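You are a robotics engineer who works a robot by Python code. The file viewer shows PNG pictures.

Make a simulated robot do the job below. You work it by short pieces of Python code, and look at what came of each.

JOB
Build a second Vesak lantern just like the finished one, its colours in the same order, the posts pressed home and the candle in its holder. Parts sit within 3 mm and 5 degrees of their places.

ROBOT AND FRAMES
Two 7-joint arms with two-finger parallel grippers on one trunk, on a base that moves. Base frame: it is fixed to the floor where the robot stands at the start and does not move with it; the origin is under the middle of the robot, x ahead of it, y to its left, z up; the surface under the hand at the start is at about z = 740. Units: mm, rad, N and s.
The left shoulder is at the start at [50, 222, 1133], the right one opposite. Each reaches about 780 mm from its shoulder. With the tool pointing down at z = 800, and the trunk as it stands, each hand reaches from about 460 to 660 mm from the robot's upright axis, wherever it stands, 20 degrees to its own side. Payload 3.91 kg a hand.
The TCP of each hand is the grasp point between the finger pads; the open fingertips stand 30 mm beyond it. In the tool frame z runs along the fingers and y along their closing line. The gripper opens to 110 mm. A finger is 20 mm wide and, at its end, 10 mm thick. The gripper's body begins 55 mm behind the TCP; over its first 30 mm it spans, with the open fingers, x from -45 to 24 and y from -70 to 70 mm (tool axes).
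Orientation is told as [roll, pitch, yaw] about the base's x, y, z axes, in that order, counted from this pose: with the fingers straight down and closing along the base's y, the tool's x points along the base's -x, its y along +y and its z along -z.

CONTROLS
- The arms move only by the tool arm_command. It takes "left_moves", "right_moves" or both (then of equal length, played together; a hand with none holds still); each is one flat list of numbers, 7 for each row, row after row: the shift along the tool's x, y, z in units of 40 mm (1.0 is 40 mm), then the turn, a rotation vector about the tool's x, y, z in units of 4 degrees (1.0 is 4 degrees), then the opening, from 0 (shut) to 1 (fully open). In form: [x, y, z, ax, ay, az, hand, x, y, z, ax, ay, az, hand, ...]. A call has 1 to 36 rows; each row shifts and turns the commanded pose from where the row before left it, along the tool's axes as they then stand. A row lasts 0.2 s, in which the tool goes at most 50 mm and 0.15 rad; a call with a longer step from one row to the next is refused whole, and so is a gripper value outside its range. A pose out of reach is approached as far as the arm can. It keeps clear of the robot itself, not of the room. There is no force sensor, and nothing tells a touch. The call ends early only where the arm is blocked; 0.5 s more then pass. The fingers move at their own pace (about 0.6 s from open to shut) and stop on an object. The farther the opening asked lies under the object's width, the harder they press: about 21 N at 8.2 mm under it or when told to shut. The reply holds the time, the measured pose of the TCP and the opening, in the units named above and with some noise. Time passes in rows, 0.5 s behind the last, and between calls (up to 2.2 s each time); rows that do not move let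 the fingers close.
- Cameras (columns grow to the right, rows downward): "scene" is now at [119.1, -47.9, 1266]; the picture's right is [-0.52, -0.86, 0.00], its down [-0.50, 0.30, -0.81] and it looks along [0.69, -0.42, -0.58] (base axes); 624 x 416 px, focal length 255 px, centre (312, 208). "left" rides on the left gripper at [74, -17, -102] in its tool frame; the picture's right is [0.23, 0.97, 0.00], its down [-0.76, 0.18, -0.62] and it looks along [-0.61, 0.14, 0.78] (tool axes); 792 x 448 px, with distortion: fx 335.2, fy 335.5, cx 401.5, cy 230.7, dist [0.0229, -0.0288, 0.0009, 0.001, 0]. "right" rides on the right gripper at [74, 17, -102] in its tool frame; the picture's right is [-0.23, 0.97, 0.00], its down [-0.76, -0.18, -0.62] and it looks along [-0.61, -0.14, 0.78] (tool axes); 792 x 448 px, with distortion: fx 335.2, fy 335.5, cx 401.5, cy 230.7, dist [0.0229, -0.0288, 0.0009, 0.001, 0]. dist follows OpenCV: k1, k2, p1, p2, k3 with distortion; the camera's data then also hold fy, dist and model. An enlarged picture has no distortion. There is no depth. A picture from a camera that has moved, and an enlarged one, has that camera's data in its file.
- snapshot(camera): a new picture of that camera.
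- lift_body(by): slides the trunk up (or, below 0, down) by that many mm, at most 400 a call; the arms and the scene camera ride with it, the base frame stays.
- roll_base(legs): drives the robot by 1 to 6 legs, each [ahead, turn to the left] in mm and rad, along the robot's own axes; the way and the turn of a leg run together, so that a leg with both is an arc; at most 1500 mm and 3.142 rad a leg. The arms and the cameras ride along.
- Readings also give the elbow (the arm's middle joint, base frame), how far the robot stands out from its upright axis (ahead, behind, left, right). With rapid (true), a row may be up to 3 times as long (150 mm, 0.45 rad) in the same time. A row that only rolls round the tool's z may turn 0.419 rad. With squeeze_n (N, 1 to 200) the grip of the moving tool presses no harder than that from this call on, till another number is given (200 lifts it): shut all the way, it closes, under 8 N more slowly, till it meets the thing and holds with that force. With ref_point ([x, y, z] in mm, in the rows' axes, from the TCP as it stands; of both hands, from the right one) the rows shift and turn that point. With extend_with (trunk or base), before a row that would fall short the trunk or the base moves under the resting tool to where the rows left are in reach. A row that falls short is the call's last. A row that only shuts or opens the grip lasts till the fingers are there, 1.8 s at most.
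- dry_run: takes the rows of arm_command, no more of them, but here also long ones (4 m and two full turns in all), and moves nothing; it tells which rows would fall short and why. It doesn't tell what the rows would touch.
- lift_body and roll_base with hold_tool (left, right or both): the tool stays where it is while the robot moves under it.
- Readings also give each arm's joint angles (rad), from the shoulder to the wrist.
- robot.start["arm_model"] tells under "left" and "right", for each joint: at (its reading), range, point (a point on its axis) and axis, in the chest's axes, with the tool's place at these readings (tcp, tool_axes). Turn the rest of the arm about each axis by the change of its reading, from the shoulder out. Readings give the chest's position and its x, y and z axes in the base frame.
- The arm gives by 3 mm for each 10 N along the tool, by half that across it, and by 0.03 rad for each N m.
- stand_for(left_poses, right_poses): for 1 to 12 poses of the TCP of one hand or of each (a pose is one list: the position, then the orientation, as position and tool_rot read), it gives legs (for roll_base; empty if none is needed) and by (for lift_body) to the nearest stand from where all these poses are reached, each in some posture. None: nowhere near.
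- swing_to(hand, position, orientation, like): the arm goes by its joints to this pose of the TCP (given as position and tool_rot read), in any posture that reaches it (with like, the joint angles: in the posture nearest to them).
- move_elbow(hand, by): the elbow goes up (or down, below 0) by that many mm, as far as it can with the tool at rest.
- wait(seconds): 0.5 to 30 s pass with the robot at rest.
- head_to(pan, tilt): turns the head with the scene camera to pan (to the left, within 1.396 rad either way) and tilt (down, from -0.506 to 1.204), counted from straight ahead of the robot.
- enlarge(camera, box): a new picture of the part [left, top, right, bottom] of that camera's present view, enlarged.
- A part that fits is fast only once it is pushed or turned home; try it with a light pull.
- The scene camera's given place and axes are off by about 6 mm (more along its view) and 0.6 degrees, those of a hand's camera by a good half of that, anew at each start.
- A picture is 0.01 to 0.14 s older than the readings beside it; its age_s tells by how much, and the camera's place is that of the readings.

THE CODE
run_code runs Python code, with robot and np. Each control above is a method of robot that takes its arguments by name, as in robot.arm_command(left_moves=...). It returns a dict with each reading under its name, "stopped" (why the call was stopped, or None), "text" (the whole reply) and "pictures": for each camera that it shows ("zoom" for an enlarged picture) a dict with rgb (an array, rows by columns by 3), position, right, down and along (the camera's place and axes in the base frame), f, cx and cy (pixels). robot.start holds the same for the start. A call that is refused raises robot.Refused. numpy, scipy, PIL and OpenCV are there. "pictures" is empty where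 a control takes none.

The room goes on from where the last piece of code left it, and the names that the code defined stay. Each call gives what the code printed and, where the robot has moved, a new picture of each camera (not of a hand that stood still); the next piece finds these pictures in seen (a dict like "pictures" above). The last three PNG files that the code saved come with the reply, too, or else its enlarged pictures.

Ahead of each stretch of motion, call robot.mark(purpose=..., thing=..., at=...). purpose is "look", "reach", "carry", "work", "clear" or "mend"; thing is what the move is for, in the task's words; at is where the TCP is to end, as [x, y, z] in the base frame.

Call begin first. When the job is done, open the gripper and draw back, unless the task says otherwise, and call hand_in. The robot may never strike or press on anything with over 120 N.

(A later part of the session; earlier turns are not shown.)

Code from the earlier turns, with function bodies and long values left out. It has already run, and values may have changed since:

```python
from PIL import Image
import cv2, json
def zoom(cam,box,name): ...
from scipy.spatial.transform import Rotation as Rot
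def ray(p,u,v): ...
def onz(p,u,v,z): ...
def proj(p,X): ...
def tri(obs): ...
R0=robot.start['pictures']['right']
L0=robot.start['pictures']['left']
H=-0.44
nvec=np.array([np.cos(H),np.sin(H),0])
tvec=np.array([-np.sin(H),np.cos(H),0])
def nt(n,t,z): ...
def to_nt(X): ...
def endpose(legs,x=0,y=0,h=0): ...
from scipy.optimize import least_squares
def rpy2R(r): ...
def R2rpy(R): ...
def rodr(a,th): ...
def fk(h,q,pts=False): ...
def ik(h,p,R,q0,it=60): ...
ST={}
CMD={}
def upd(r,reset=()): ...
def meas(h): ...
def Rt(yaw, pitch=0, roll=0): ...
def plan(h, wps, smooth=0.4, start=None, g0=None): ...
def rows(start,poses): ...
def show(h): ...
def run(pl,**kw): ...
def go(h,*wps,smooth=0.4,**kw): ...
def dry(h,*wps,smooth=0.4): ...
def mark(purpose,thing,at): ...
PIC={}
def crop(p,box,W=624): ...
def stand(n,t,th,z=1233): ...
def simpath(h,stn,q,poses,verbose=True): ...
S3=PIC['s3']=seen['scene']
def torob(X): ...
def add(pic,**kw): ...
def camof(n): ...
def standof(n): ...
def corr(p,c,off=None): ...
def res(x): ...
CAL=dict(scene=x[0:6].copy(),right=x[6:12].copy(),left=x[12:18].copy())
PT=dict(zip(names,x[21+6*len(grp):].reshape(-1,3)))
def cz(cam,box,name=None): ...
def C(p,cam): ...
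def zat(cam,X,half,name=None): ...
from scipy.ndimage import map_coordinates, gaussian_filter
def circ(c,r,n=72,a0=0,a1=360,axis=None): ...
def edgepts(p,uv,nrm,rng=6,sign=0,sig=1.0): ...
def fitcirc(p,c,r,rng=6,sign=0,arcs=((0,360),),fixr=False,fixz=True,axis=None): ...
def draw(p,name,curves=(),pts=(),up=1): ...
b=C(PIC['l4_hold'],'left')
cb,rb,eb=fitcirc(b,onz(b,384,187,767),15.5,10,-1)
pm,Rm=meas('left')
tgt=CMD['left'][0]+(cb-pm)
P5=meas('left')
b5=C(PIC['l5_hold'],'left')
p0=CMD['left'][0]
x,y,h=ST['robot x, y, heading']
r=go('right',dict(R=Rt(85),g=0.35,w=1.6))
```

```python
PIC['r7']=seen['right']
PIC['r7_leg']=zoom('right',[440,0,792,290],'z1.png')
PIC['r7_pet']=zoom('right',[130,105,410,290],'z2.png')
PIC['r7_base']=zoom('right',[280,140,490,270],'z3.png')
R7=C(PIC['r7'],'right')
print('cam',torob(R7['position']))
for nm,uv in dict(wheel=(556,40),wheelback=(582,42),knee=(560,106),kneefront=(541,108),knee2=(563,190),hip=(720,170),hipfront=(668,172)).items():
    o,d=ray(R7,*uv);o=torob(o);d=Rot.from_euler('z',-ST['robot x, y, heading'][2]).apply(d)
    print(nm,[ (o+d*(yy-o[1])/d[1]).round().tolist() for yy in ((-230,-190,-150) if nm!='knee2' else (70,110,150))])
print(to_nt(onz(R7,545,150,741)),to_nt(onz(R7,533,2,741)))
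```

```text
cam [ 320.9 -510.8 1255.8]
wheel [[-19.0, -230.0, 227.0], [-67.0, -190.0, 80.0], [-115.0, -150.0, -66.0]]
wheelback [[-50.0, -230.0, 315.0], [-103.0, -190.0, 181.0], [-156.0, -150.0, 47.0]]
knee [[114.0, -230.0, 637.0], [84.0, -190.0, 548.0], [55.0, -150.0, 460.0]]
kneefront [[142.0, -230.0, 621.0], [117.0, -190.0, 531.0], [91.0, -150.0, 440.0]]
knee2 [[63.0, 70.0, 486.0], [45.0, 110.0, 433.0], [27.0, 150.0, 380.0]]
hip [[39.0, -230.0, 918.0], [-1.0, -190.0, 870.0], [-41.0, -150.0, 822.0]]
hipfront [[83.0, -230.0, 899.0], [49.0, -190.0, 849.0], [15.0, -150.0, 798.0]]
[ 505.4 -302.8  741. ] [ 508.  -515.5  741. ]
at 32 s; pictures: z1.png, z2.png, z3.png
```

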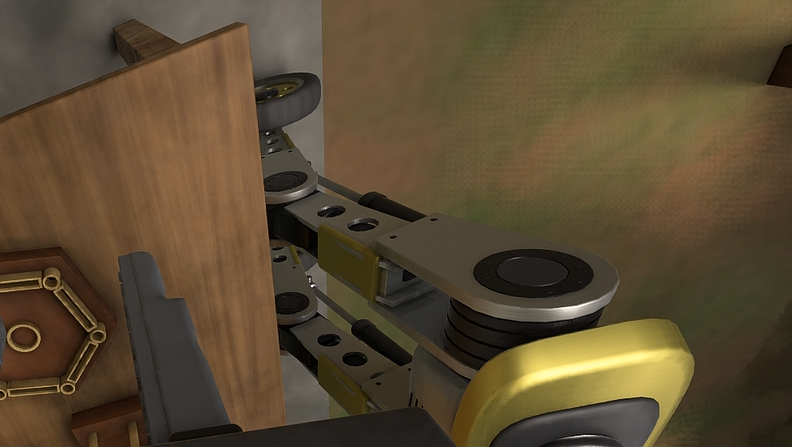

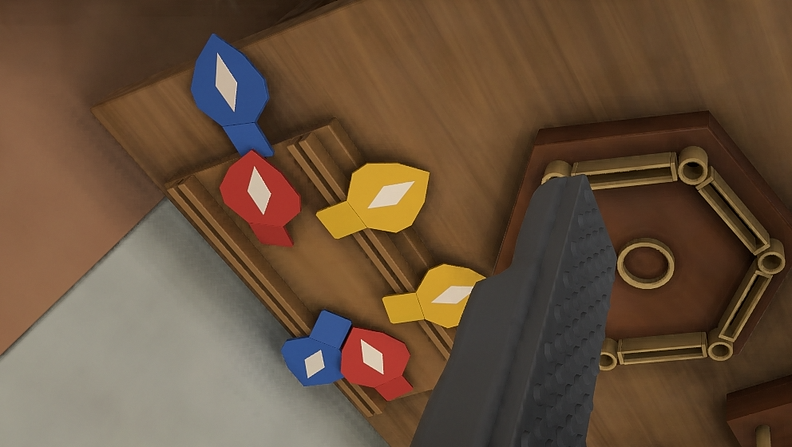

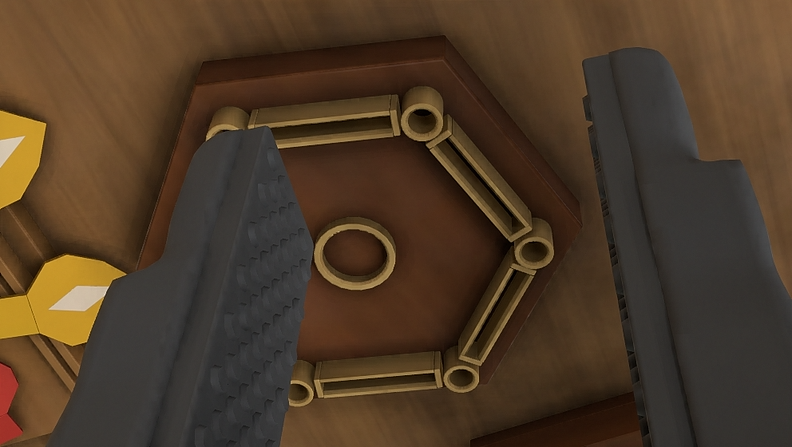

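```python
Z=C(PIC['r7_leg'],'right')
def rayrob(p,u,v,pose):
    o,d=ray(p,u,v);Rz=Rot.from_euler('z',-pose[2]);return Rz.apply(o-[pose[0],pose[1],0]),Rz.apply(d)
pose=[259,-224.5,-0.440]
def pair(a,b):
    o,d1=rayrob(Z,*a,pose);_,d2=rayrob(Z,*b,pose)
    # same x,z for both, ratio of distances
    k=np.array([d1[0],d1[2]]);l=np.array([d2[0],d2[2]]);ratio=np.linalg.norm(k)/np.linalg.norm(l)
    return o,d1,d2*ratio
for nm,a,b in [('knee',(286,182),(290,304)),('hole1',(332,212),(330,341)),('hole2',(363,225),(356,359))]:
    o,d1,d2=pair(a,b)
    for a_ in (35,50,65):
        s=(-2*a_-2*o[1])/(d1[1]+d2[1]);print(nm,a_,o+s*d1,o+s*d2)
S3c=C(S3,'scene');p3=[214,-204,-0.766]
for uv in [(258,385),(287,391),(342,406),(378,415)]:
    o,d=rayrob(S3c,*uv,p3);print(uv,[ (o+d*(zz-o[2])/d[2]).round().tolist() for zz in (400,500,600)])
for yy in (-150,-170,-190):
  print(yy)
  for nm,uv in dict(hip=(531,272),hipback=(618,292),plate_f=(374,246),plate_b=(441,213),cover_lo=(318,222),cover_hi=(380,254),knee=(286,182),wheelhub=(272,92)).items():
    o,d=rayrob(Z,*uv,pose);print('  ',nm,(o+d*(yy-o[1])/d[1]).round().tolist(),end='')
  print()
```

```text
knee 35 [  62.7 -156.4  466.1] [ 63.6  86.4 465.8]
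knee 50 [  70.9 -167.6  491. ] [ 71.8  67.6 490.7]
knee 65 [  79.1 -178.8  516. ] [ 79.9  48.8 515.7]
hole1 35 [  46.4 -152.7  598.6] [ 45.1  82.7 599.1]
hole1 50 [  55.1 -164.   619.3] [ 53.9  64.  619.8]
hole1 65 [  63.8 -175.3  640.1] [ 62.6  45.3 640.6]
hole2 35 [  30.9 -152.1  654.3] [ 28.9  82.1 655.3]
hole2 50 [  40.1 -163.4  673.3] [ 38.1  63.4 674.3]
hole2 65 [  49.3 -174.7  692.3] [ 47.4  44.7 693.2]
(258, 385) [[109.0, 177.0, 400.0], [110.0, 159.0, 500.0], [110.0, 141.0, 600.0]]
(287, 391) [[113.0, 87.0, 400.0], [114.0, 78.0, 500.0], [114.0, 70.0, 600.0]]
(342, 406) [[113.0, -79.0, 400.0], [113.0, -70.0, 500.0], [114.0, -61.0, 600.0]]
(378, 415) [[115.0, -183.0, 400.0], [115.0, -163.0, 500.0], [115.0, -143.0, 600.0]]
-150
   hip [-48.0, -150.0, 825.0]   hipback [-79.0, -150.0, 881.0]   plate_f [42.0, -150.0, 706.0]   plate_b [-51.0, -150.0, 673.0]   cover_lo [70.0, -150.0, 610.0]   cover_hi [44.0, -150.0, 726.0]   knee [58.0, -150.0, 452.0]   wheelhub [-91.0, -150.0, -78.0]
-170
   hip [-28.0, -170.0, 849.0]   hipback [-57.0, -170.0, 902.0]   plate_f [57.0, -170.0, 737.0]   plate_b [-31.0, -170.0, 705.0]   cover_lo [84.0, -170.0, 646.0]   cover_hi [60.0, -170.0, 756.0]   knee [73.0, -170.0, 496.0]   wheelhub [-68.0, -170.0, -4.0]
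-190
   hip [-7.0, -190.0, 873.0]   hipback [-35.0, -190.0, 922.0]   plate_f [73.0, -190.0, 767.0]   plate_b [-10.0, -190.0, 738.0]   cover_lo [98.0, -190.0, 682.0]   cover_hi [75.0, -190.0, 785.0]   knee [87.0, -190.0, 541.0]   wheelhub [-45.0, -190.0, 70.0]
at 32 s; pictures: none, as the robot has not moved
```

```python
mark('carry','candle holder',nt(940,-112,1094))
r=upd(robot.roll_base(legs=[[-55,0],[0,-1.047]]),('left','right'));print(r['text'])
x,y,h=ST['robot x, y, heading'];print(to_nt([x,y,0]),np.degrees(h-H));show('left')
```

```text
t: 38.7
left_position: [866.6, -97.5, 1093.2]
left_tool_rot: [0.004, 0.005, -0.882]
left_width: 29.0
left_joint angles: [1.438, 1.566, -1.264, 1.473, 1.55, -1.747, -0.119]
left_elbow: [649.2, 84.4, 1233.4]
right_position: [104.0, -746.7, 1153.7]
right_tool_rot: [0.002, -0.001, 0.621]
right_width: 38.7
right_joint angles: [0.946, 1.445, -0.496, 1.862, 1.634, -2.025, -1.089]
right_elbow: [-119.7, -613.7, 1217.5]
trunk travel left (down, up): [-472.0, 10.0]
robot x, y, heading: [208.8, -203.5, -0.858]
stands out: [403.0, 293.0, 624.0, 577.0]
chest position: [209.3, -201.9, 1230.0]
chest axes: [[0.6528, -0.7575, 0.0], [0.7575, 0.6528, 0.0], [0.0, 0.0, 1.0]]
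head pan, tilt: [0.201, 0.92]
stopped in leg 2: the robot was blocked (the scanner: something stands in the base's way); the commanded pose is now the measured one
[275.6 -95.2   0. ] -23.94963583646841
left t 38.7 ntz [ 825.6  280.9 1093.2] err(ntz) [0. 0. 0.] rot err deg [0.0, 0.0, 0.0] w 29.0 elbow [ 551.4  352.9 1233.4] chest z 1230.0 q [1.438, 1.566, -1.264, 1.473, 1.55, -1.747, -0.119] stopped stopped in leg 2: the robot was blocked (the scanner: something stands in the base's way); the commanded pose is now the measured one
at 39 s; pictures: scene, right, left
```

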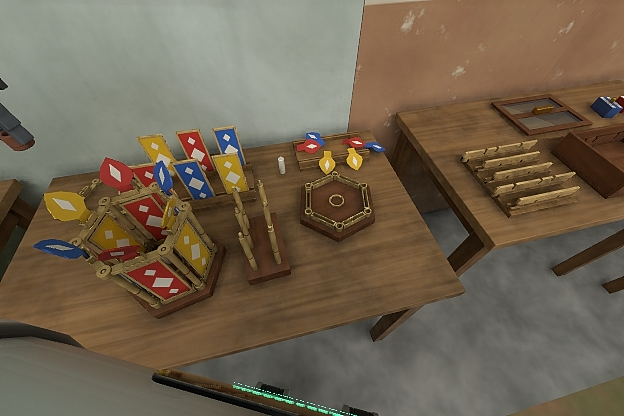

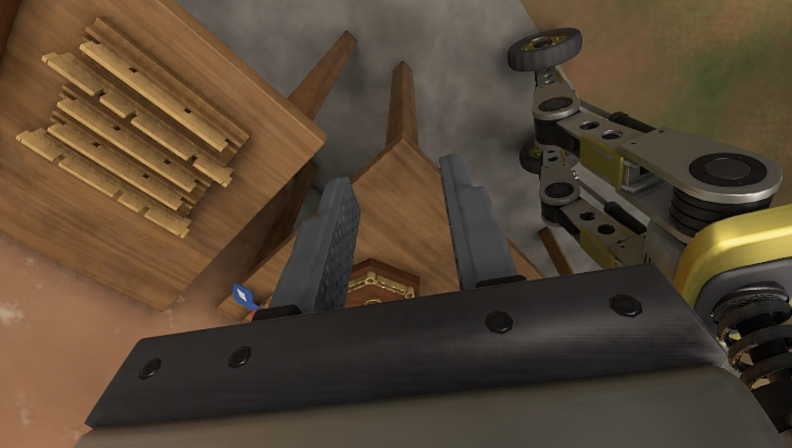

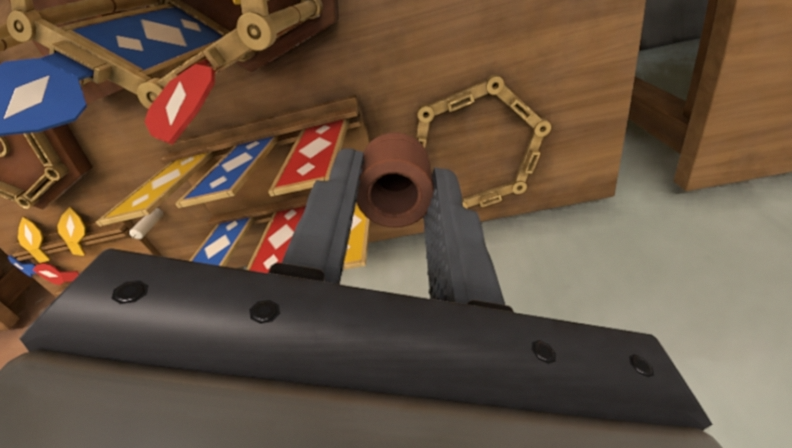

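```python
PIC['l8']=seen['left'];PIC['s8']=seen['scene']
PIC['s8_pet']=zoom('scene',[284,114,388,184],'z1.png')
PIC['l8_ring']=zoom('left',[370,60,590,220],'z2.png')
mark('carry','candle holder',nt(896,-215,1094))
r=upd(robot.roll_base(legs=[[-38,0],[0,-0.803]]),('left','right'));print(r['stopped'])
x,y,h=ST['robot x, y, heading'];print(to_nt([x,y,0]),np.degrees(h-H));show('left');print(np.degrees(ST['left_tool_rot'][2]-H))
```

```text
None
[238.8 -80.8   0. ] -70.35921724206509
left t 41.8 ntz [ 892.1 -216.6 1092. ] err(ntz) [0. 0. 0.] rot err deg [0.0, 0.0, 0.0] w 29.0 elbow [ 754.7   30.6 1232.2] chest z 1230.0 q [1.436, 1.567, -1.262, 1.475, 1.55, -1.745, -0.119] stopped None
-71.6197243913529
at 42 s; pictures: scene, right, left, z1.png, z2.png
```

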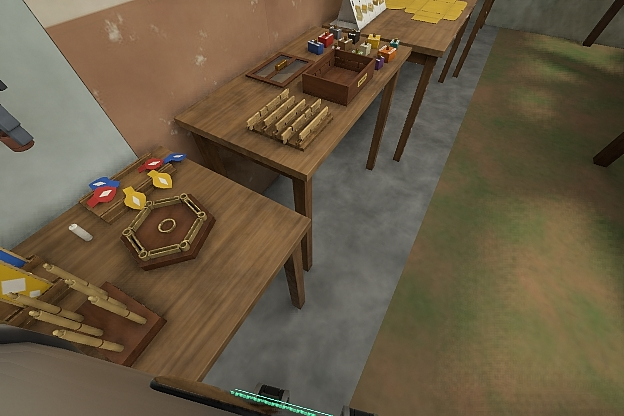

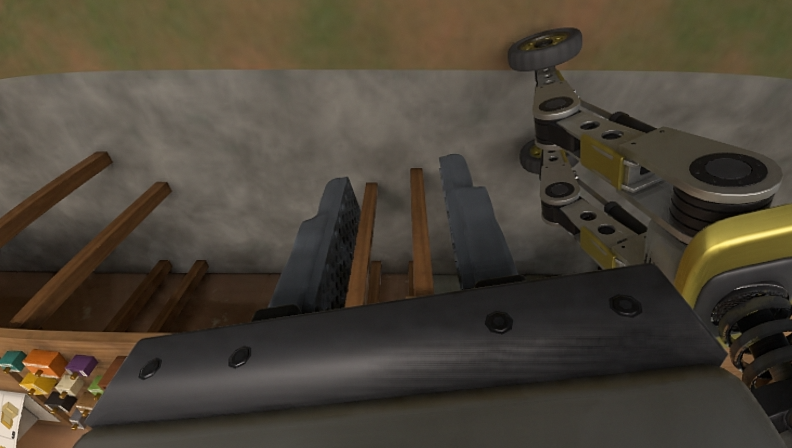

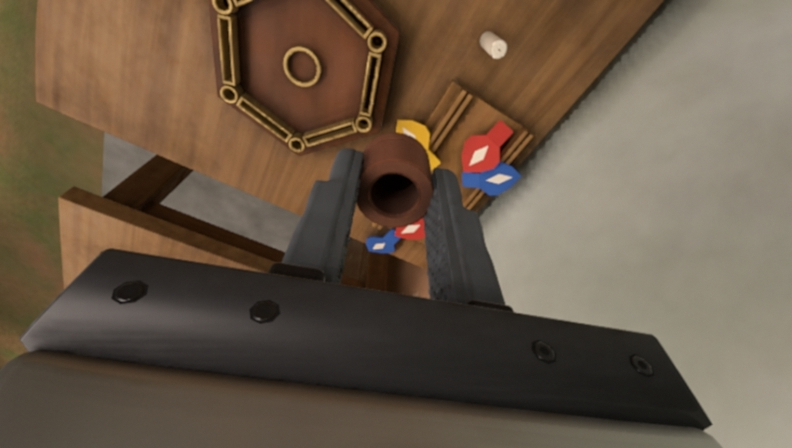

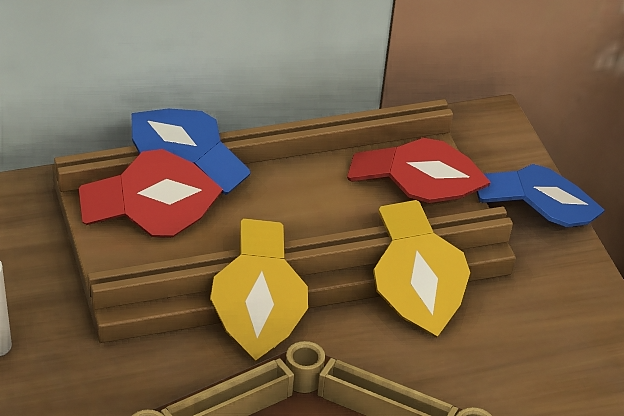

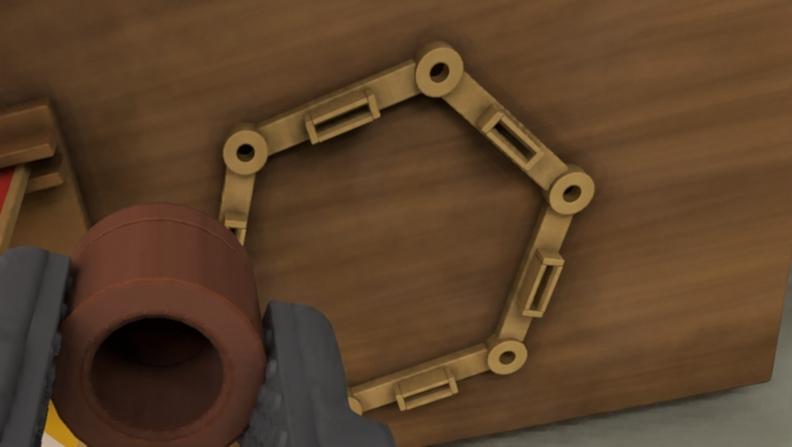

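```python
PIC['l9_base']=zoom('left',[170,0,440,160],'z1.png')
PIC['l9_pet']=zoom('left',[340,20,600,260],'z2.png')
BC=np.mean([PT['k%d'%i] for i in range(6)],0);print(to_nt(BC))
r=upd(robot.head_to(pan=0.6,tilt=0.92))
mark('carry','candle holder',[BC[0],BC[1],805])
w=[dict(p=[BC[0],BC[1],1000],R=Rt(-50)),dict(p=[BC[0],BC[1],845],v=180)]
dry('left',*w,dict(p=[BC[0],BC[1],800]))
r=go('left',*w)
PIC['l10']=zat('left',BC,230,'z3.png')
```

```text
[ 811.5 -293.4  781.5]
dry 12 every row is in reach
left t 45.5 ntz [ 811.5 -294.5  844.8] err(ntz) [-0.  -1.1 -0.2] rot err deg [-0.2, 0.06, 0.27] w 29.0 elbow [ 760.4  -44.6 1173.2] chest z 1228.4 q [1.047, 1.262, -1.552, 1.452, 1.464, -1.073, 0.571] stopped None
at 45 s; pictures: scene, left, z1.png, z2.png, z3.png
```

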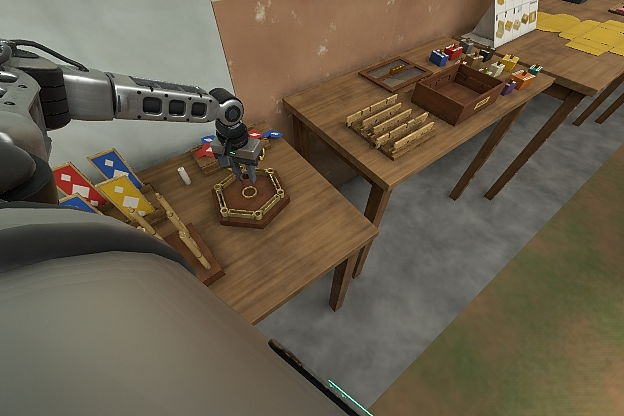

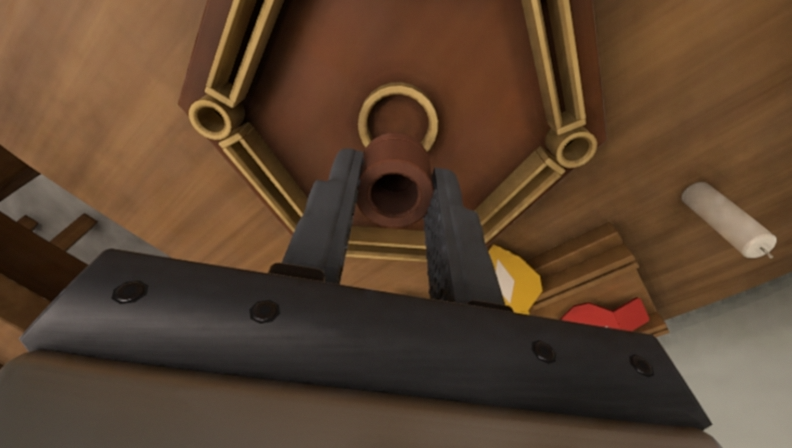

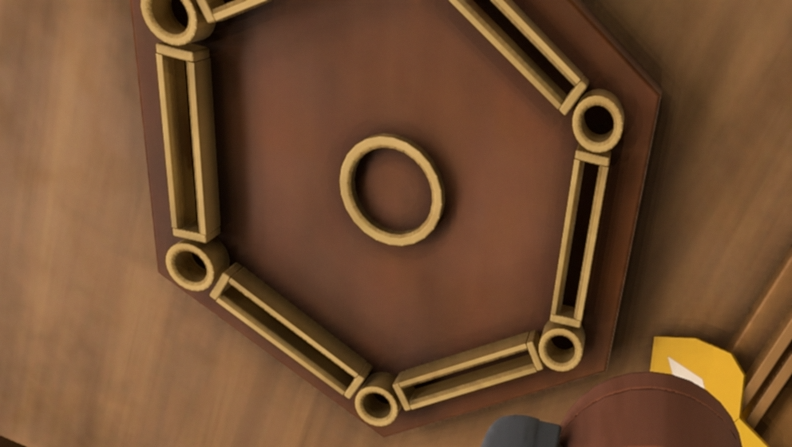

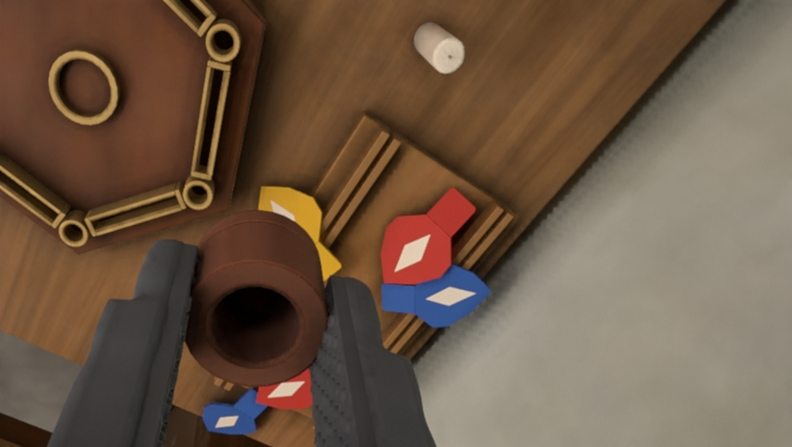

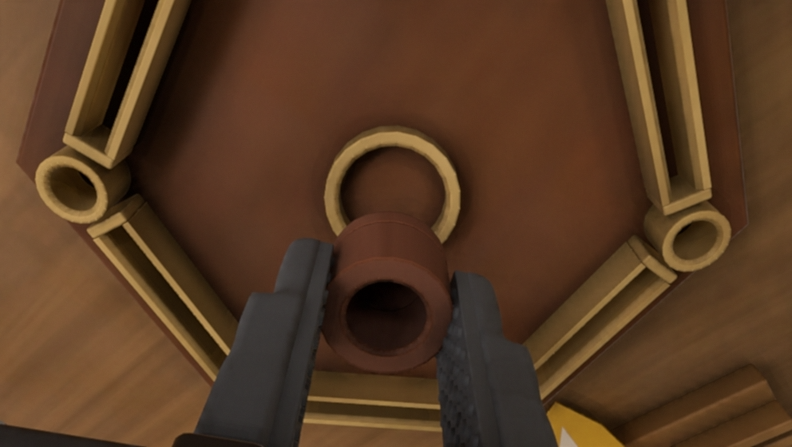

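```python
EZ=np.array([0,0,1.])
def dirv(deg): return np.cos(np.radians(deg))*nvec+np.sin(np.radians(deg))*tvec
BA0=108.4  # bearing of socket 0
BC=nt(811.5,-293.4,781.5)
def sock(i): return BC+92.38*dirv(BA0-60*i)
def slotn(i): return BA0-30-60*i     # slot i between sockets i and i+1
def e_circ(c,r,s,n=24):
    a=np.linspace(0,2*np.pi,n,endpoint=False);N=np.outer(np.cos(a),nvec)+np.outer(np.sin(a),tvec)
    return c+r*N,s*N,np.cross(N,EZ)
def e_line(a,b,N,n=10,m=0.1):
    s=np.linspace(m,1-m,n);d=(b-a)/np.linalg.norm(b-a)
    return a+np.outer(s,b-a),np.tile(N,(n,1)),np.tile(d,(n,1))
def cat(E): return [np.vstack([e[i] for e in E]) for i in range(3)]
BP=dict(ri=6.65,ro=9.7,ci=16.85,co=21.,zc=-9.5,zs=0.,wi=3.,wo=5.5,li=33.,lo=36.,ap=80.)
def base_edges(b=None,socks=range(6),slots=range(6),centre=True):
    b=b or BP;E=[]
    for i in socks: E+=[e_circ(sock(i),b['ri'],-1),e_circ(sock(i),b['ro'],1)]
    if centre: E+=[e_circ(BC+b['zc']*EZ,b['ci'],-1,36),e_circ(BC+b['zc']*EZ,b['co'],1,36)]
    for i in slots:
        o=dirv(slotn(i));w=dirv(slotn(i)+90);c=BC+b['ap']*o+b['zs']*EZ
        for s in (1,-1):
            E+=[e_line(c+s*b['wi']*o-b['li']*w,c+s*b['wi']*o+b['li']*w,-s*o),e_line(c+s*b['wo']*o-b['li']*w,c+s*b['wo']*o+b['li']*w,s*o)]
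            E+=[e_line(c+s*b['li']*w-b['wi']*o,c+s*b['li']*w+b['wi']*o,-s*w,3,.3),e_line(c+s*b['lo']*w-b['wo']*o,c+s*b['lo']*w+b['wo']*o,s*w,3,.3)]
    return cat(E)
def findedges(p,E,rng,sign=-1,thr=2.0,mask=None,chan=None):
    P,N,T=E;uv=proj(p,P);t=proj(p,P+0.1*T)-uv;t/=np.linalg.norm(t,axis=1)[:,None]+1e-9
    n=np.stack([-t[:,1],t[:,0]],1);s=np.sign(((proj(p,P+0.1*N)-uv)*n).sum(1));n*=s[:,None]
    Hh,W=p['rgb'].shape[:2];img=p['rgb'].astype(np.float32)
    ss=np.arange(-rng-2,rng+2.01,0.5)
    acc=0
    img=cv2.GaussianBlur(img,(0,0),0.8)
    for k in (-1.5,0,1.5):
        xy=uv[:,None]+ss[None,:,None]*n[:,None]+k*t[:,None]-0.5
        acc=acc+np.stack([map_coordinates(img[...,c],[xy[...,1],xy[...,0]],order=1,mode='nearest') for c in range(3)],-1)/3
    g=(acc[:,2:]-acc[:,:-2]);s2=ss[1:-1]
    m=np.linalg.norm(g,axis=-1)/1.7 if sign==0 else sign*(g@np.array(chan if chan is not None else [.4,.5,.1]))
    m=m*(np.abs(s2)<=rng)
    i=np.clip(np.argmax(m*np.exp(-0.5*(s2/(rng*1.0))**2),1),1,len(s2)-2);k=np.arange(len(i))
    for _ in range(3):
        i=np.clip(i+np.argmax(np.stack([m[k,i-1],m[k,i],m[k,i+1]]),0)-1,1,len(s2)-2)
    a,b,c=m[k,i-1],m[k,i],m[k,i+1];off=s2[i]+0.5*np.clip(0.5*(a-c)/(a-2*b+c-1e-9),-1,1)
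    ok=(b>thr)&(np.abs(off)<rng-0.6)&(uv[:,0]>4)&(uv[:,0]<W-4)&(uv[:,1]>4)&(uv[:,1]<Hh-4)&((P-p['position'])@p['along']>10)
    if mask is not None:
        ok&=~mask[np.clip(uv[:,1],0,Hh-1).astype(int),np.clip(uv[:,0],0,W-1).astype(int)]
    return uv+off[:,None]*n,n,ok
def greymask(p,d=5):
    im=cv2.GaussianBlur(p['rgb'],(0,0),1.5).astype(float);mx=im.max(2);m=((mx-im.min(2))<0.22*mx+2)&(mx<130)&(mx>25)
    m=cv2.morphologyEx(m.astype(np.uint8),cv2.MORPH_OPEN,np.ones((7,7),np.uint8))
    return cv2.dilate(m,np.ones((2*d+1,2*d+1),np.uint8))>0
def movecam(p,x,piv):
    q=dict(p);Rr=Rot.from_rotvec(x[3:6]).as_matrix();q['position']=Rr@(np.array(p['position'])-piv)+piv+x[:3]
    for k in('right','down','along'):q[k]=Rr@np.array(p[k])
    return q
def locate(ps,E,piv,rngs=(4,2,1,0.7),sp=4,sr=0.006,verbose=True,x0=None,sign=-1,mask=True,thr=2.0):
    # finds the rigid correction of the camera(s) so that the model E fits; rngs in mm
    if isinstance(ps,dict):ps=[ps]
    x=np.zeros(6) if x0 is None else np.array(x0,float);M=[greymask(p) if mask else None for p in ps]
    sc=[p['f']/((piv-p['position'])@p['along']) for p in ps]
    for rg in rngs:
        F=[findedges(movecam(p,x,piv),E,max(2.5,rg*s),sign,thr,m) for p,m,s in zip(ps,M,sc)]
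        def er(x): return np.concatenate([(((proj(movecam(p,x,piv),E[0][ok])-e[ok])*n[ok]).sum(1))/s for p,(e,n,ok),s in zip(ps,F,sc)])
        fs=max(0.12,rg/5)
        for it in range(4):
            r0=er(x);wt=1/np.sqrt(1+(r0/fs)**2)
            x=least_squares(lambda x:np.r_[er(x)*wt/0.4,x[:3]/sp,x[3:]/sr],x,x_scale=[1,1,1,.01,.01,.01],max_nfev=5).x
    r0=er(x)
    if verbose:print('locate n',len(r0),'inl',int((np.abs(r0)<0.3).sum()),'med',np.median(np.abs(r0)).round(3),'shift',np.round(to_nt(x[:3]),2).tolist(),'rot',np.round(to_nt(np.degrees(x[3:])),2).tolist())
    return x
def drawE(p,E,name,extra=(),up=1):
    im=np.ascontiguousarray(p['rgb'].copy())
    if up>1: im=cv2.resize(im,None,fx=up,fy=up,interpolation=cv2.INTER_CUBIC)
    for P,col in [(E[0],(0,255,0))]+[(e,(0,255,255)) for e in extra]:
        for u,v in proj(p,P)*up-0.5:
            if abs(u)<5000 and abs(v)<5000: cv2.circle(im,(int(u*16),int(v*16)),16,col,-1,cv2.LINE_AA,4)
    Image.fromarray(im).save(name)
views=['l10','l9_base','r7_base','r6_base','s3_base','r1_base','r3_base','r0_base','s2_base']
E=base_edges();XS={}
for v in views:
    p=C(PIC[v],camof(v));print(v,end=' ');XS[v]=locate(p,E,BC,(6,4,3,2,1.5))
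for i,v in enumerate(['l10','r7_base','l9_base']): drawE(movecam(C(PIC[v],camof(v)),XS[v],BC),E,'z%d.png'%(i+1))
```

```text
l10 locate n 257 inl 122 med 0.335 shift [4.36, -1.38, -2.82] rot [-0.77, -1.12, -0.01]
l9_base locate n 416 inl 202 med 0.309 shift [5.88, -2.65, -1.57] rot [0.33, -0.17, -0.06]
r7_base locate n 346 inl 142 med 0.361 shift [1.16, -5.55, -1.51] rot [-0.34, -0.28, -0.33]
r6_base locate n 442 inl 179 med 0.358 shift [2.33, -0.97, 0.33] rot [-0.38, -0.21, -0.2]
s3_base locate n 504 inl 223 med 0.337 shift [2.93, -0.34, -1.07] rot [-0.14, 0.02, -0.09]
r1_base locate n 481 inl 220 med 0.327 shift [-0.57, 1.2, -0.57] rot [0.03, 0.21, -0.09]
r3_base locate n 486 inl 217 med 0.338 shift [2.04, 0.51, -1.11] rot [0.13, 0.0, -0.15]
r0_base locate n 423 inl 198 med 0.332 shift [1.43, -2.57, 0.17] rot [0.01, 0.1, -0.1]
s2_base locate n 467 inl 223 med 0.317 shift [2.37, -0.11, -1.11] rot [-0.08, -0.03, -0.08]
at 45 s; pictures: z1.png, z2.png, z3.png
```

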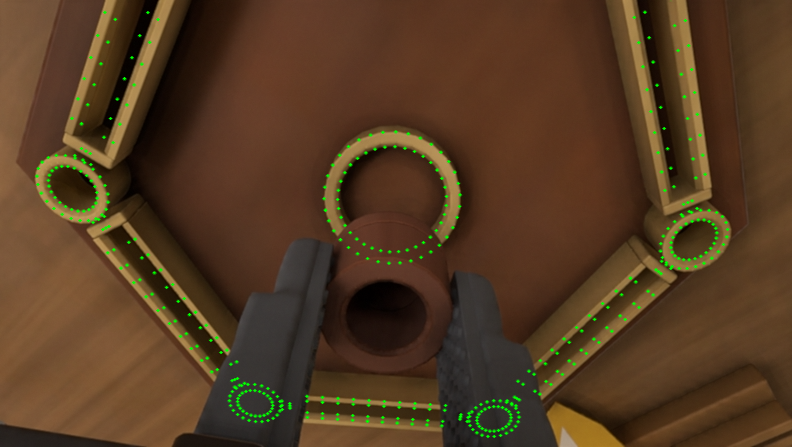

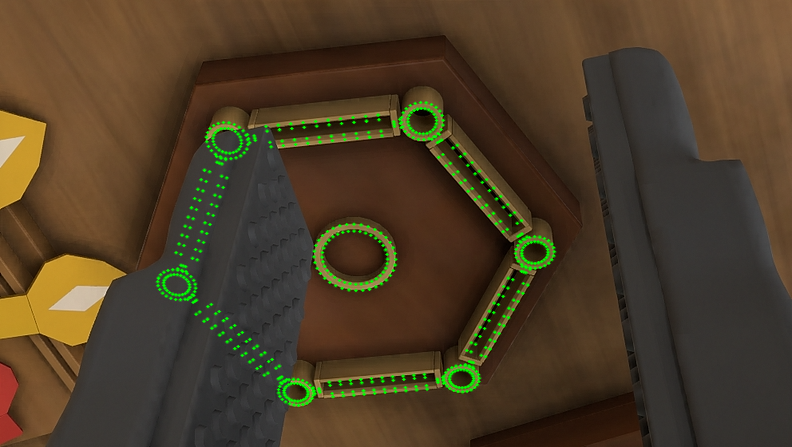

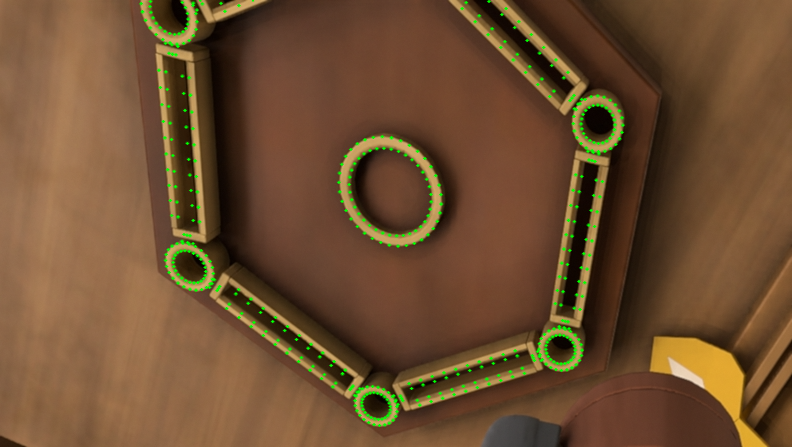

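```python
def facing_away(p,E,marg=0.05):
    d=E[0]-p['position'];d/=np.linalg.norm(d,axis=1)[:,None];return (d*E[1]).sum(1)>-marg
def sub(E,m): return [e[m] for e in E]
BP.update(wi=4.3,wo=6.8,li=32.,lo=35.,zs=-1.)
keys=['ri','ro','ci','co','zc','zs','wi','wo','li','lo','ap']
views=['l10','l9_base','r7_base','r6_base','s3_base','r1_base','r3_base','r0_base']
CP={v:C(PIC[v],camof(v)) for v in views};MK={v:greymask(CP[v]) for v in views}
for rg in (2,1.5,1,0.8):
    E=base_edges();F={}
    for v in views:
        p=movecam(CP[v],XS[v],BC);s=p['f']/((BC-p['position'])@p['along'])
        e,n,ok=findedges(p,E,max(2.5,rg*s),-1,3,MK[v]);F[v]=(e,n,ok&facing_away(p,E),s)
    def er(x):
        b=dict(zip(keys,x[:len(keys)]));P=base_edges(b)[0];out=[];pr=[]
        for i,v in enumerate(views):
            xx=x[len(keys)+6*i:][:6];e,n,ok,s=F[v]
            out.append(((proj(movecam(CP[v],xx,BC),P[ok])-e[ok])*n[ok]).sum(1)/s);pr+=list(xx[:3]/4)+list(xx[3:]/0.006)
        return np.concatenate(out),np.array(pr)
    x=np.r_[[BP[k] for k in keys],np.concatenate([XS[v] for v in views])]
    for it in range(2):
        wt=1/np.sqrt(1+(er(x)[0]/(rg/5))**2)
        def f(x):a,b=er(x);return np.r_[a*wt/0.4,b]
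        x=least_squares(f,x,x_scale='jac',max_nfev=4).x
    BP=dict(zip(keys,x[:len(keys)]))
    for i,v in enumerate(views):XS[v]=x[len(keys)+6*i:][:6]
    print(np.median(np.abs(er(x)[0])).round(3),{k:round(float(v),2) for k,v in BP.items()})
for v in views:print(v,np.round(to_nt(XS[v][:3]),2).tolist(),np.round(to_nt(np.degrees(XS[v][3:])),2).tolist())
E=base_edges()
for i,v in enumerate(['l10','r7_base']): drawE(movecam(CP[v],XS[v],BC),E,'z%d.png'%(i+1))
```

```text
0.109 {'ri': 6.85, 'ro': 9.86, 'ci': 17.02, 'co': 21.1, 'zc': -10.9, 'zs': -1.69, 'wi': 4.31, 'wo': 6.98, 'li': 31.87, 'lo': 35.0, 'ap': 79.99}
0.096 {'ri': 6.91, 'ro': 9.86, 'ci': 17.1, 'co': 21.11, 'zc': -10.99, 'zs': -1.71, 'wi': 4.39, 'wo': 6.96, 'li': 31.89, 'lo': 34.98, 'ap': 79.98}
0.08 {'ri': 6.96, 'ro': 9.84, 'ci': 17.15, 'co': 21.09, 'zc': -10.98, 'zs': -1.68, 'wi': 4.49, 'wo': 6.93, 'li': 31.93, 'lo': 34.93, 'ap': 79.97}
0.072 {'ri': 7.0, 'ro': 9.82, 'ci': 17.2, 'co': 21.07, 'zc': -10.96, 'zs': -1.68, 'wi': 4.55, 'wo': 6.91, 'li': 31.95, 'lo': 34.91, 'ap': 79.97}
l10 [4.23, -1.36, -4.04] [0.09, 0.18, -0.09]
l9_base [5.91, -2.53, -2.06] [0.07, 0.15, -0.17]
r7_base [0.83, -6.1, -1.48] [-0.08, 0.08, -0.34]
r6_base [2.26, -1.12, -0.22] [-0.01, 0.06, -0.18]
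s3_base [3.11, -0.43, -1.72] [-0.03, 0.06, -0.06]
r1_base [-0.09, 1.19, -1.62] [-0.03, 0.14, -0.11]
r3_base [1.83, 0.49, -1.26] [0.19, 0.08, -0.12]
r0_base [2.4, -2.62, -1.12] [-0.07, 0.08, -0.11]
at 45 s; pictures: z1.png, z2.png
```

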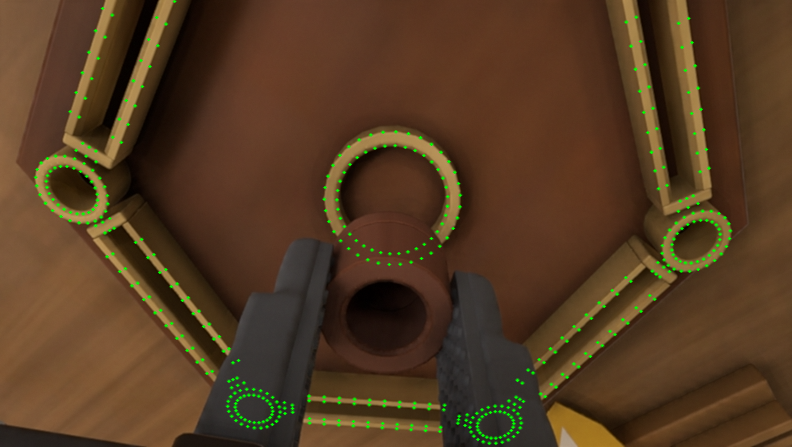

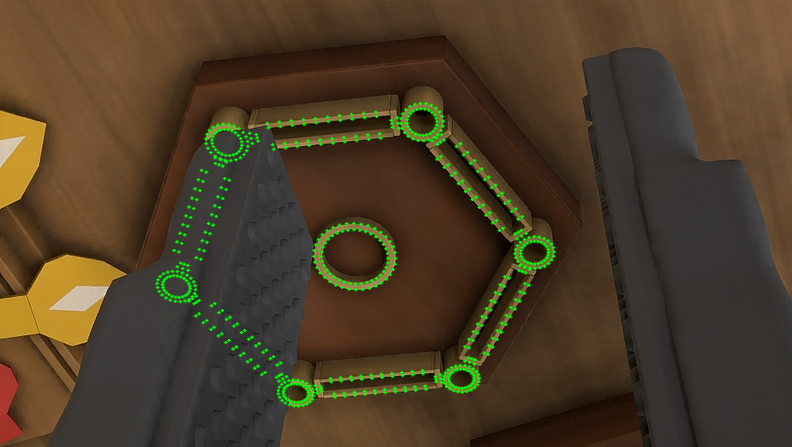

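```python
BP.update(ri=7.05,ro=9.8,ci=17.25,co=21.05,zc=-11.,zs=-1.7,wi=4.6,wo=6.9,li=32.,lo=34.9,ap=80.)
def vis_edges(p,**k):
    E=base_edges(**k);return sub(E,facing_away(p,E))
def toolpose(h,x,piv):
    p,R=meas(h);Rr=Rot.from_rotvec(x[3:6]).as_matrix();return Rr@(p-piv)+piv+x[:3],Rr@R
x10=XS['l10'];pt,Rtl=toolpose('left',x10,BC);print('tcp in model frame',to_nt(pt),to_nt(Rtl[:,2]*57.3))
cup0=pt+Rtl@[0,-1.4,15.3]
pz=zat('left',meas('left')[0]+[0,0,-28],110);pzc=movecam(C(pz,'left'),x10,BC)
for dz in (-2,0,2):
    c,r_,e_=fitcirc(pzc,cup0+[0,0,dz],15.9,10,0,arcs=((-50-55,-50+55),(130-55,130+55)))
    c2,r2,e2=fitcirc(pzc,c,9.6,8,1)
    print(dz,to_nt(c),round(r_,2),to_nt(c2),round(r2,2),'tool',Rtl.T@(c-pt))
c,r_,e_=fitcirc(pzc,cup0,15.9,10,0,arcs=((-105,5),(75,185)))
draw(pzc,'z1.png',[circ(c,r_),circ(c-[0,0,27],r_),circ(BC+[0,0,-11],17.25)])
zoom('scene',[215,150,295,210],'z2.png');
```

```text
tcp in model frame [ 816.  -295.9  840.8] [ -0.2  -0.1 -57.3]
-2 [ 814.1 -297.5  823.5] 15.25 [ 814.8 -297.9  823.5] 9.25 tool [-0.1 -2.3 17.3]
0 [ 813.1 -297.   825.5] 15.71 [ 814.  -297.5  825.5] 9.5 tool [ 1.  -2.8 15.3]
2 [ 816.2 -297.7  827.5] 16.3 [ 815.8 -297.5  827.5] 9.71 tool [-1.5 -0.9 13.3]
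at 45 s; pictures: z1.png, z2.png
```

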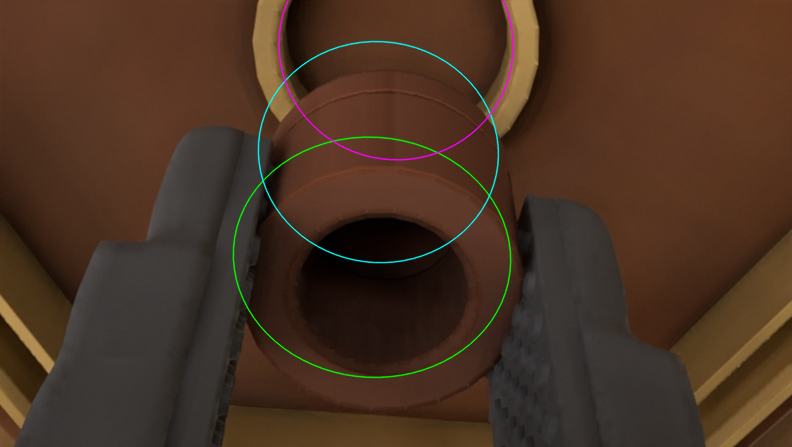

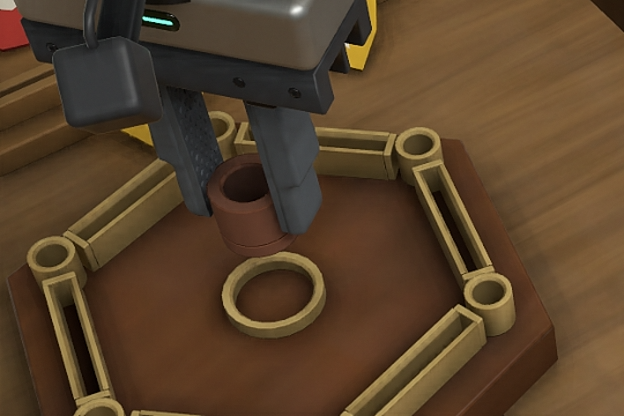

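```python
def camtool(p,pose):
    P,R=pose;A=np.array([p['right'],p['down'],p['along']]).T;return R.T@(p['position']-P),R.T@A
def pr(p,pose):
    t,A=camtool(p,pose);print(np.round(t,2).tolist(),np.round(A.T,4).tolist())
pr(L0,(np.array(robot.start['left_position']),rpy2R(robot.start['left_tool_rot'])))
pr(PIC['l5_hold'],P5)
pr(pz,meas('left'));pr(PIC['l10'],meas('left'));pr(seen['left'],meas('left'))
pr(R0,(np.array(robot.start['right_position']),rpy2R(robot.start['right_tool_rot'])))
print(pz['f'],pz['cx'],pz['cy'],PIC['l5_hold']['f'],PIC['l5_hold']['cx'],PIC['l5_hold']['cy'])
draw(b5,'z1.png',[circ(P5[0]+P5[1]@[0.1,-1.4,15.3],15.85)])
print((392-PIC['l5_hold']['cx'])/PIC['l5_hold']['f'],(214-PIC['l5_hold']['cy'])/PIC['l5_hold']['f'],(385-pz['cx'])/pz['f'],(289-pz['cy'])/pz['f'])
```

```text
[72.83, -18.25, -102.22] [[0.2264, 0.974, -0.0006], [-0.7642, 0.1773, -0.6201], [-0.6038, 0.1409, 0.7846]]
[74.44, -15.94, -100.28] [[0.2265, 0.974, 0.0021], [-0.7606, 0.1783, -0.6242], [-0.6083, 0.1398, 0.7813]]
[73.76, -15.83, -103.6] [[0.226, 0.9742, 0.0004], [-0.7613, 0.1769, -0.6237], [-0.6077, 0.1406, 0.7816]]
[73.76, -15.83, -103.6] [[0.226, 0.9742, 0.0004], [-0.7613, 0.1769, -0.6237], [-0.6077, 0.1406, 0.7816]]
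[73.76, -15.83, -103.6] [[0.226, 0.9742, 0.0004], [-0.7613, 0.1769, -0.6237], [-0.6077, 0.1406, 0.7816]]
[75.9, 20.0, -100.74] [[-0.2273, 0.9738, 0.0008], [-0.7621, -0.1774, -0.6227], [-0.6062, -0.1422, 0.7825]]
1206.9 408.5 421.8 1326.7 419.6 361.6
-0.020803497399562842 -0.11125348609331426 -0.01947137293893446 -0.11003397133151048
at 45 s; pictures: z1.png
```

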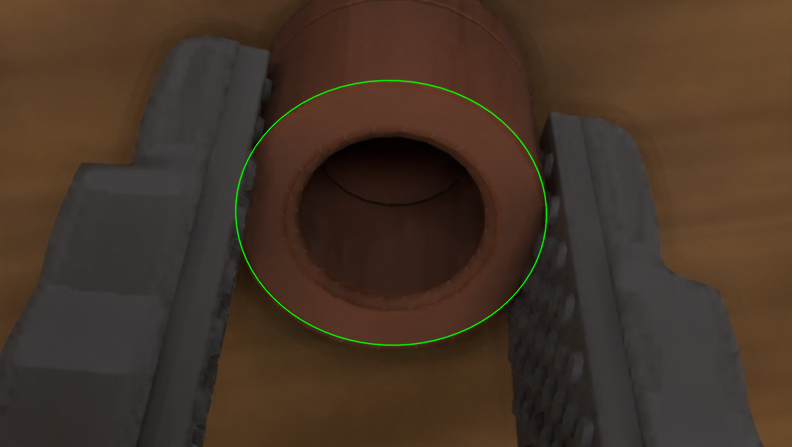

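```python
def ortho(A):
    U,_,Vt=np.linalg.svd(A);return U@Vt
NOM={'left':(np.array([74.,-17,-102]),ortho(np.array([[0.2266,0.974,0],[-0.762,0.1773,-0.6227],[-0.6065,0.141,0.7825]]).T)),
     'right':(np.array([74.,17,-102]),ortho(np.array([[-0.2266,0.974,0],[-0.762,-0.1773,-0.6227],[-0.6065,-0.141,0.7825]]).T))}
def mount(h,c):
    t,A=NOM[h];return t+A@c[:3],A@Rot.from_rotvec(c[3:6]).as_matrix()
def camat(p,h,pose=None,c=None):
    P,R=pose if pose is not None else CMD[h];t,A=mount(h,CAL[h] if c is None else c);q=dict(p)
    q['position']=P+R@t;q['right'],q['down'],q['along']=(R@A).T;return q
I0=(np.zeros(3),np.eye(3))
def cropshow(p,uvs,name,half=24,up=6):
    tiles=[]
    for u,v in uvs:
        M=np.array([[up,0,up*(half-u+0.5)-0.5],[0,up,up*(half-v+0.5)-0.5]],float)
        t=cv2.warpAffine(p['rgb'],M,(2*half*up,2*half*up),flags=cv2.INTER_CUBIC)
        t=np.clip((t/255.)**0.7*255,0,255).astype(np.uint8);cv2.drawMarker(t,(half*up,half*up),(0,255,0),cv2.MARKER_CROSS,13,1);tiles.append(t)
    return np.hstack(tiles)
FO={'left':[('l3_ring',66.2,-1,(258,185)),('l3_ring',66.2,1,(611,262)),('l5_hold',29,-1,(270,52)),('l5_hold',29,1,(551,113)),('l4_hold',55,-1,(128,287)),('l4_hold',55,1,(645,398)),('l0_c',110,-1,(562,95))],
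    'right':[('r7_base',38.7,-1,(267,128)),('r7_base',38.7,1,(582,62)),('r1_base',110,-1,(180,90)),('r0_base',110,-1,(212,66)),('r3_base',110,1,(76,199)),('r6_base',110,1,(209,350))]}
for h in FO:
    T=[cropshow(PIC[n],[uv],'') for n,w,s,uv in FO[h]];T+=[np.zeros_like(T[0])]*(8-len(T))
    Image.fromarray(np.vstack([np.hstack(T[:4]),np.hstack(T[4:])])).save('f_%s.png'%h)
    for n,w,s,uv in FO[h]:
        p=camat(PIC[n],h,I0);o,d=ray(p,*uv);print(h,n,w,s,np.round(o+d*(30-o[2])/d[2],2).tolist())
```

```text
left l3_ring 66.2 -1 [7.69, -36.46, 30.0]
left l3_ring 66.2 1 [7.24, 32.87, 30.0]
left l5_hold 29 -1 [7.76, -17.54, 30.0]
left l5_hold 29 1 [7.6, 13.71, 30.0]
left l4_hold 55 -1 [7.8, -30.65, 30.0]
left l4_hold 55 1 [7.65, 26.62, 30.0]
left l0_c 110 -1 [8.13, -58.49, 30.0]
right r7_base 38.7 -1 [7.91, -23.98, 30.0]
right r7_base 38.7 1 [7.99, 17.3, 30.0]
right r1_base 110 -1 [8.2, -60.11, 30.0]
right r0_base 110 -1 [8.13, -59.81, 30.0]
right r3_base 110 1 [7.84, 53.7, 30.0]
right r6_base 110 1 [8.16, 53.55, 30.0]
at 45 s; pictures: f_left.png, f_right.png
```

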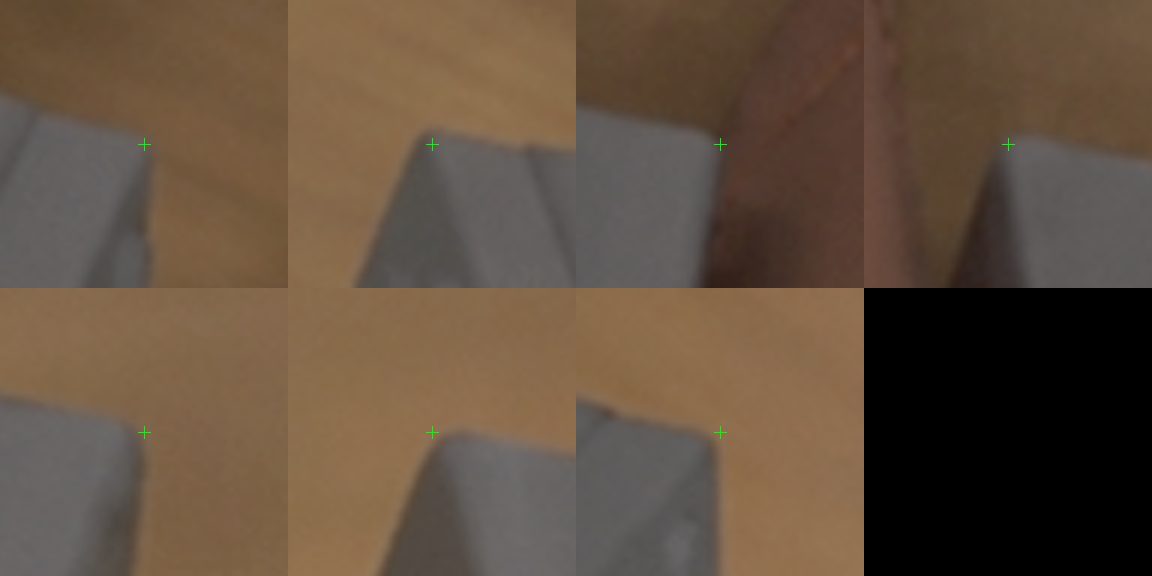

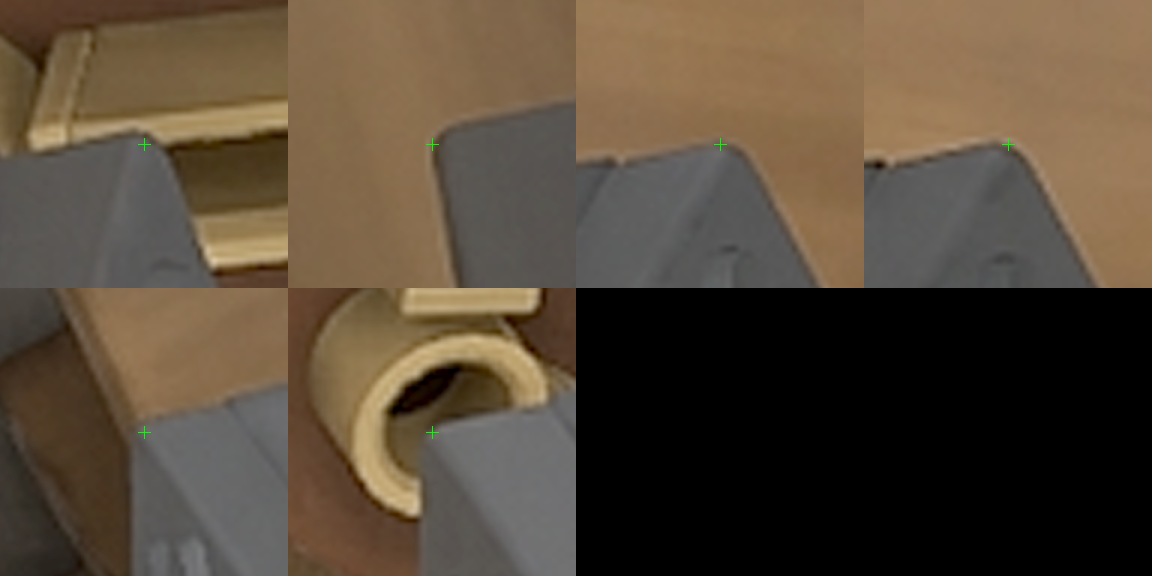

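```python
CAL0={k:v.copy() for k,v in CAL.items()}
CAL['left'][:3]+=NOM['left'][1].T@np.array([0.3,1.9,0]);CAL['right'][:3]+=NOM['right'][1].T@np.array([0.8,3.25,0])
def apply_x(x,piv,pose):
    Rr=Rot.from_rotvec(x[3:6]).as_matrix();return Rr@(pose[0]-piv)+piv+x[:3],Rr@pose[1]
def unapply_x(x,piv,pose):
    Rr=Rot.from_rotvec(x[3:6]).as_matrix();return Rr.T@(pose[0]-piv-x[:3])+piv,Rr.T@pose[1]
p=camat(PIC['l10'],'left');x=locate(p,vis_edges(p),BC,(6,4,2,1,0.7))
pt,Rtl=apply_x(x,BC,CMD['left']);print('tcp',to_nt(pt))
pzc=camat(pz,'left',(pt,Rtl))
for dz in (-2,-1,0,1,2):
    c=onz(pzc,385,289,pt[2]-15+dz)
    c,r_,e_=fitcirc(pzc,c,15.9,6,0,arcs=((-105,5),(75,185)))
    c2,r2,e2=fitcirc(pzc,c,9.6,8,1)
    print(dz,to_nt(c),round(r_,2),to_nt(c2),round(r2,2),'tool',np.round(Rtl.T@(c-pt),2).tolist())
c,r_,e_=fitcirc(pzc,onz(pzc,385,289,pt[2]-15),15.9,6,0,arcs=((-105,5),(75,185)))
draw(pzc,'z1.png',[circ(c,r_),circ(c-[0,0,27],r_),circ(BC+[0,0,-11],17.25)])
```

```text
locate n 163 inl 152 med 0.053 shift [4.04, -3.78, -2.52] rot [-0.16, 0.19, 0.14]
tcp [ 815.8 -297.   842.5]
-2 [ 817.  -298.3  825.5] 16.35 [ 816.8 -298.3  825.5] 9.88 tool [-1.81, 0.08, 17.0]
-1 [ 816.5 -297.9  826.5] 16.21 [ 816.3 -297.9  826.5] 9.79 tool [-1.18, -0.03, 16.0]
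0 [ 816.  -297.5  827.5] 16.07 [ 815.8 -297.5  827.5] 9.71 tool [-0.56, -0.15, 15.0]
1 [ 815.5 -297.1  828.5] 15.93 [ 815.3 -297.1  828.5] 9.62 tool [0.06, -0.27, 14.0]
2 [ 815.  -296.7  829.5] 15.79 [ 814.8 -296.7  829.5] 9.54 tool [0.69, -0.38, 13.0]
at 45 s; pictures: z1.png
```

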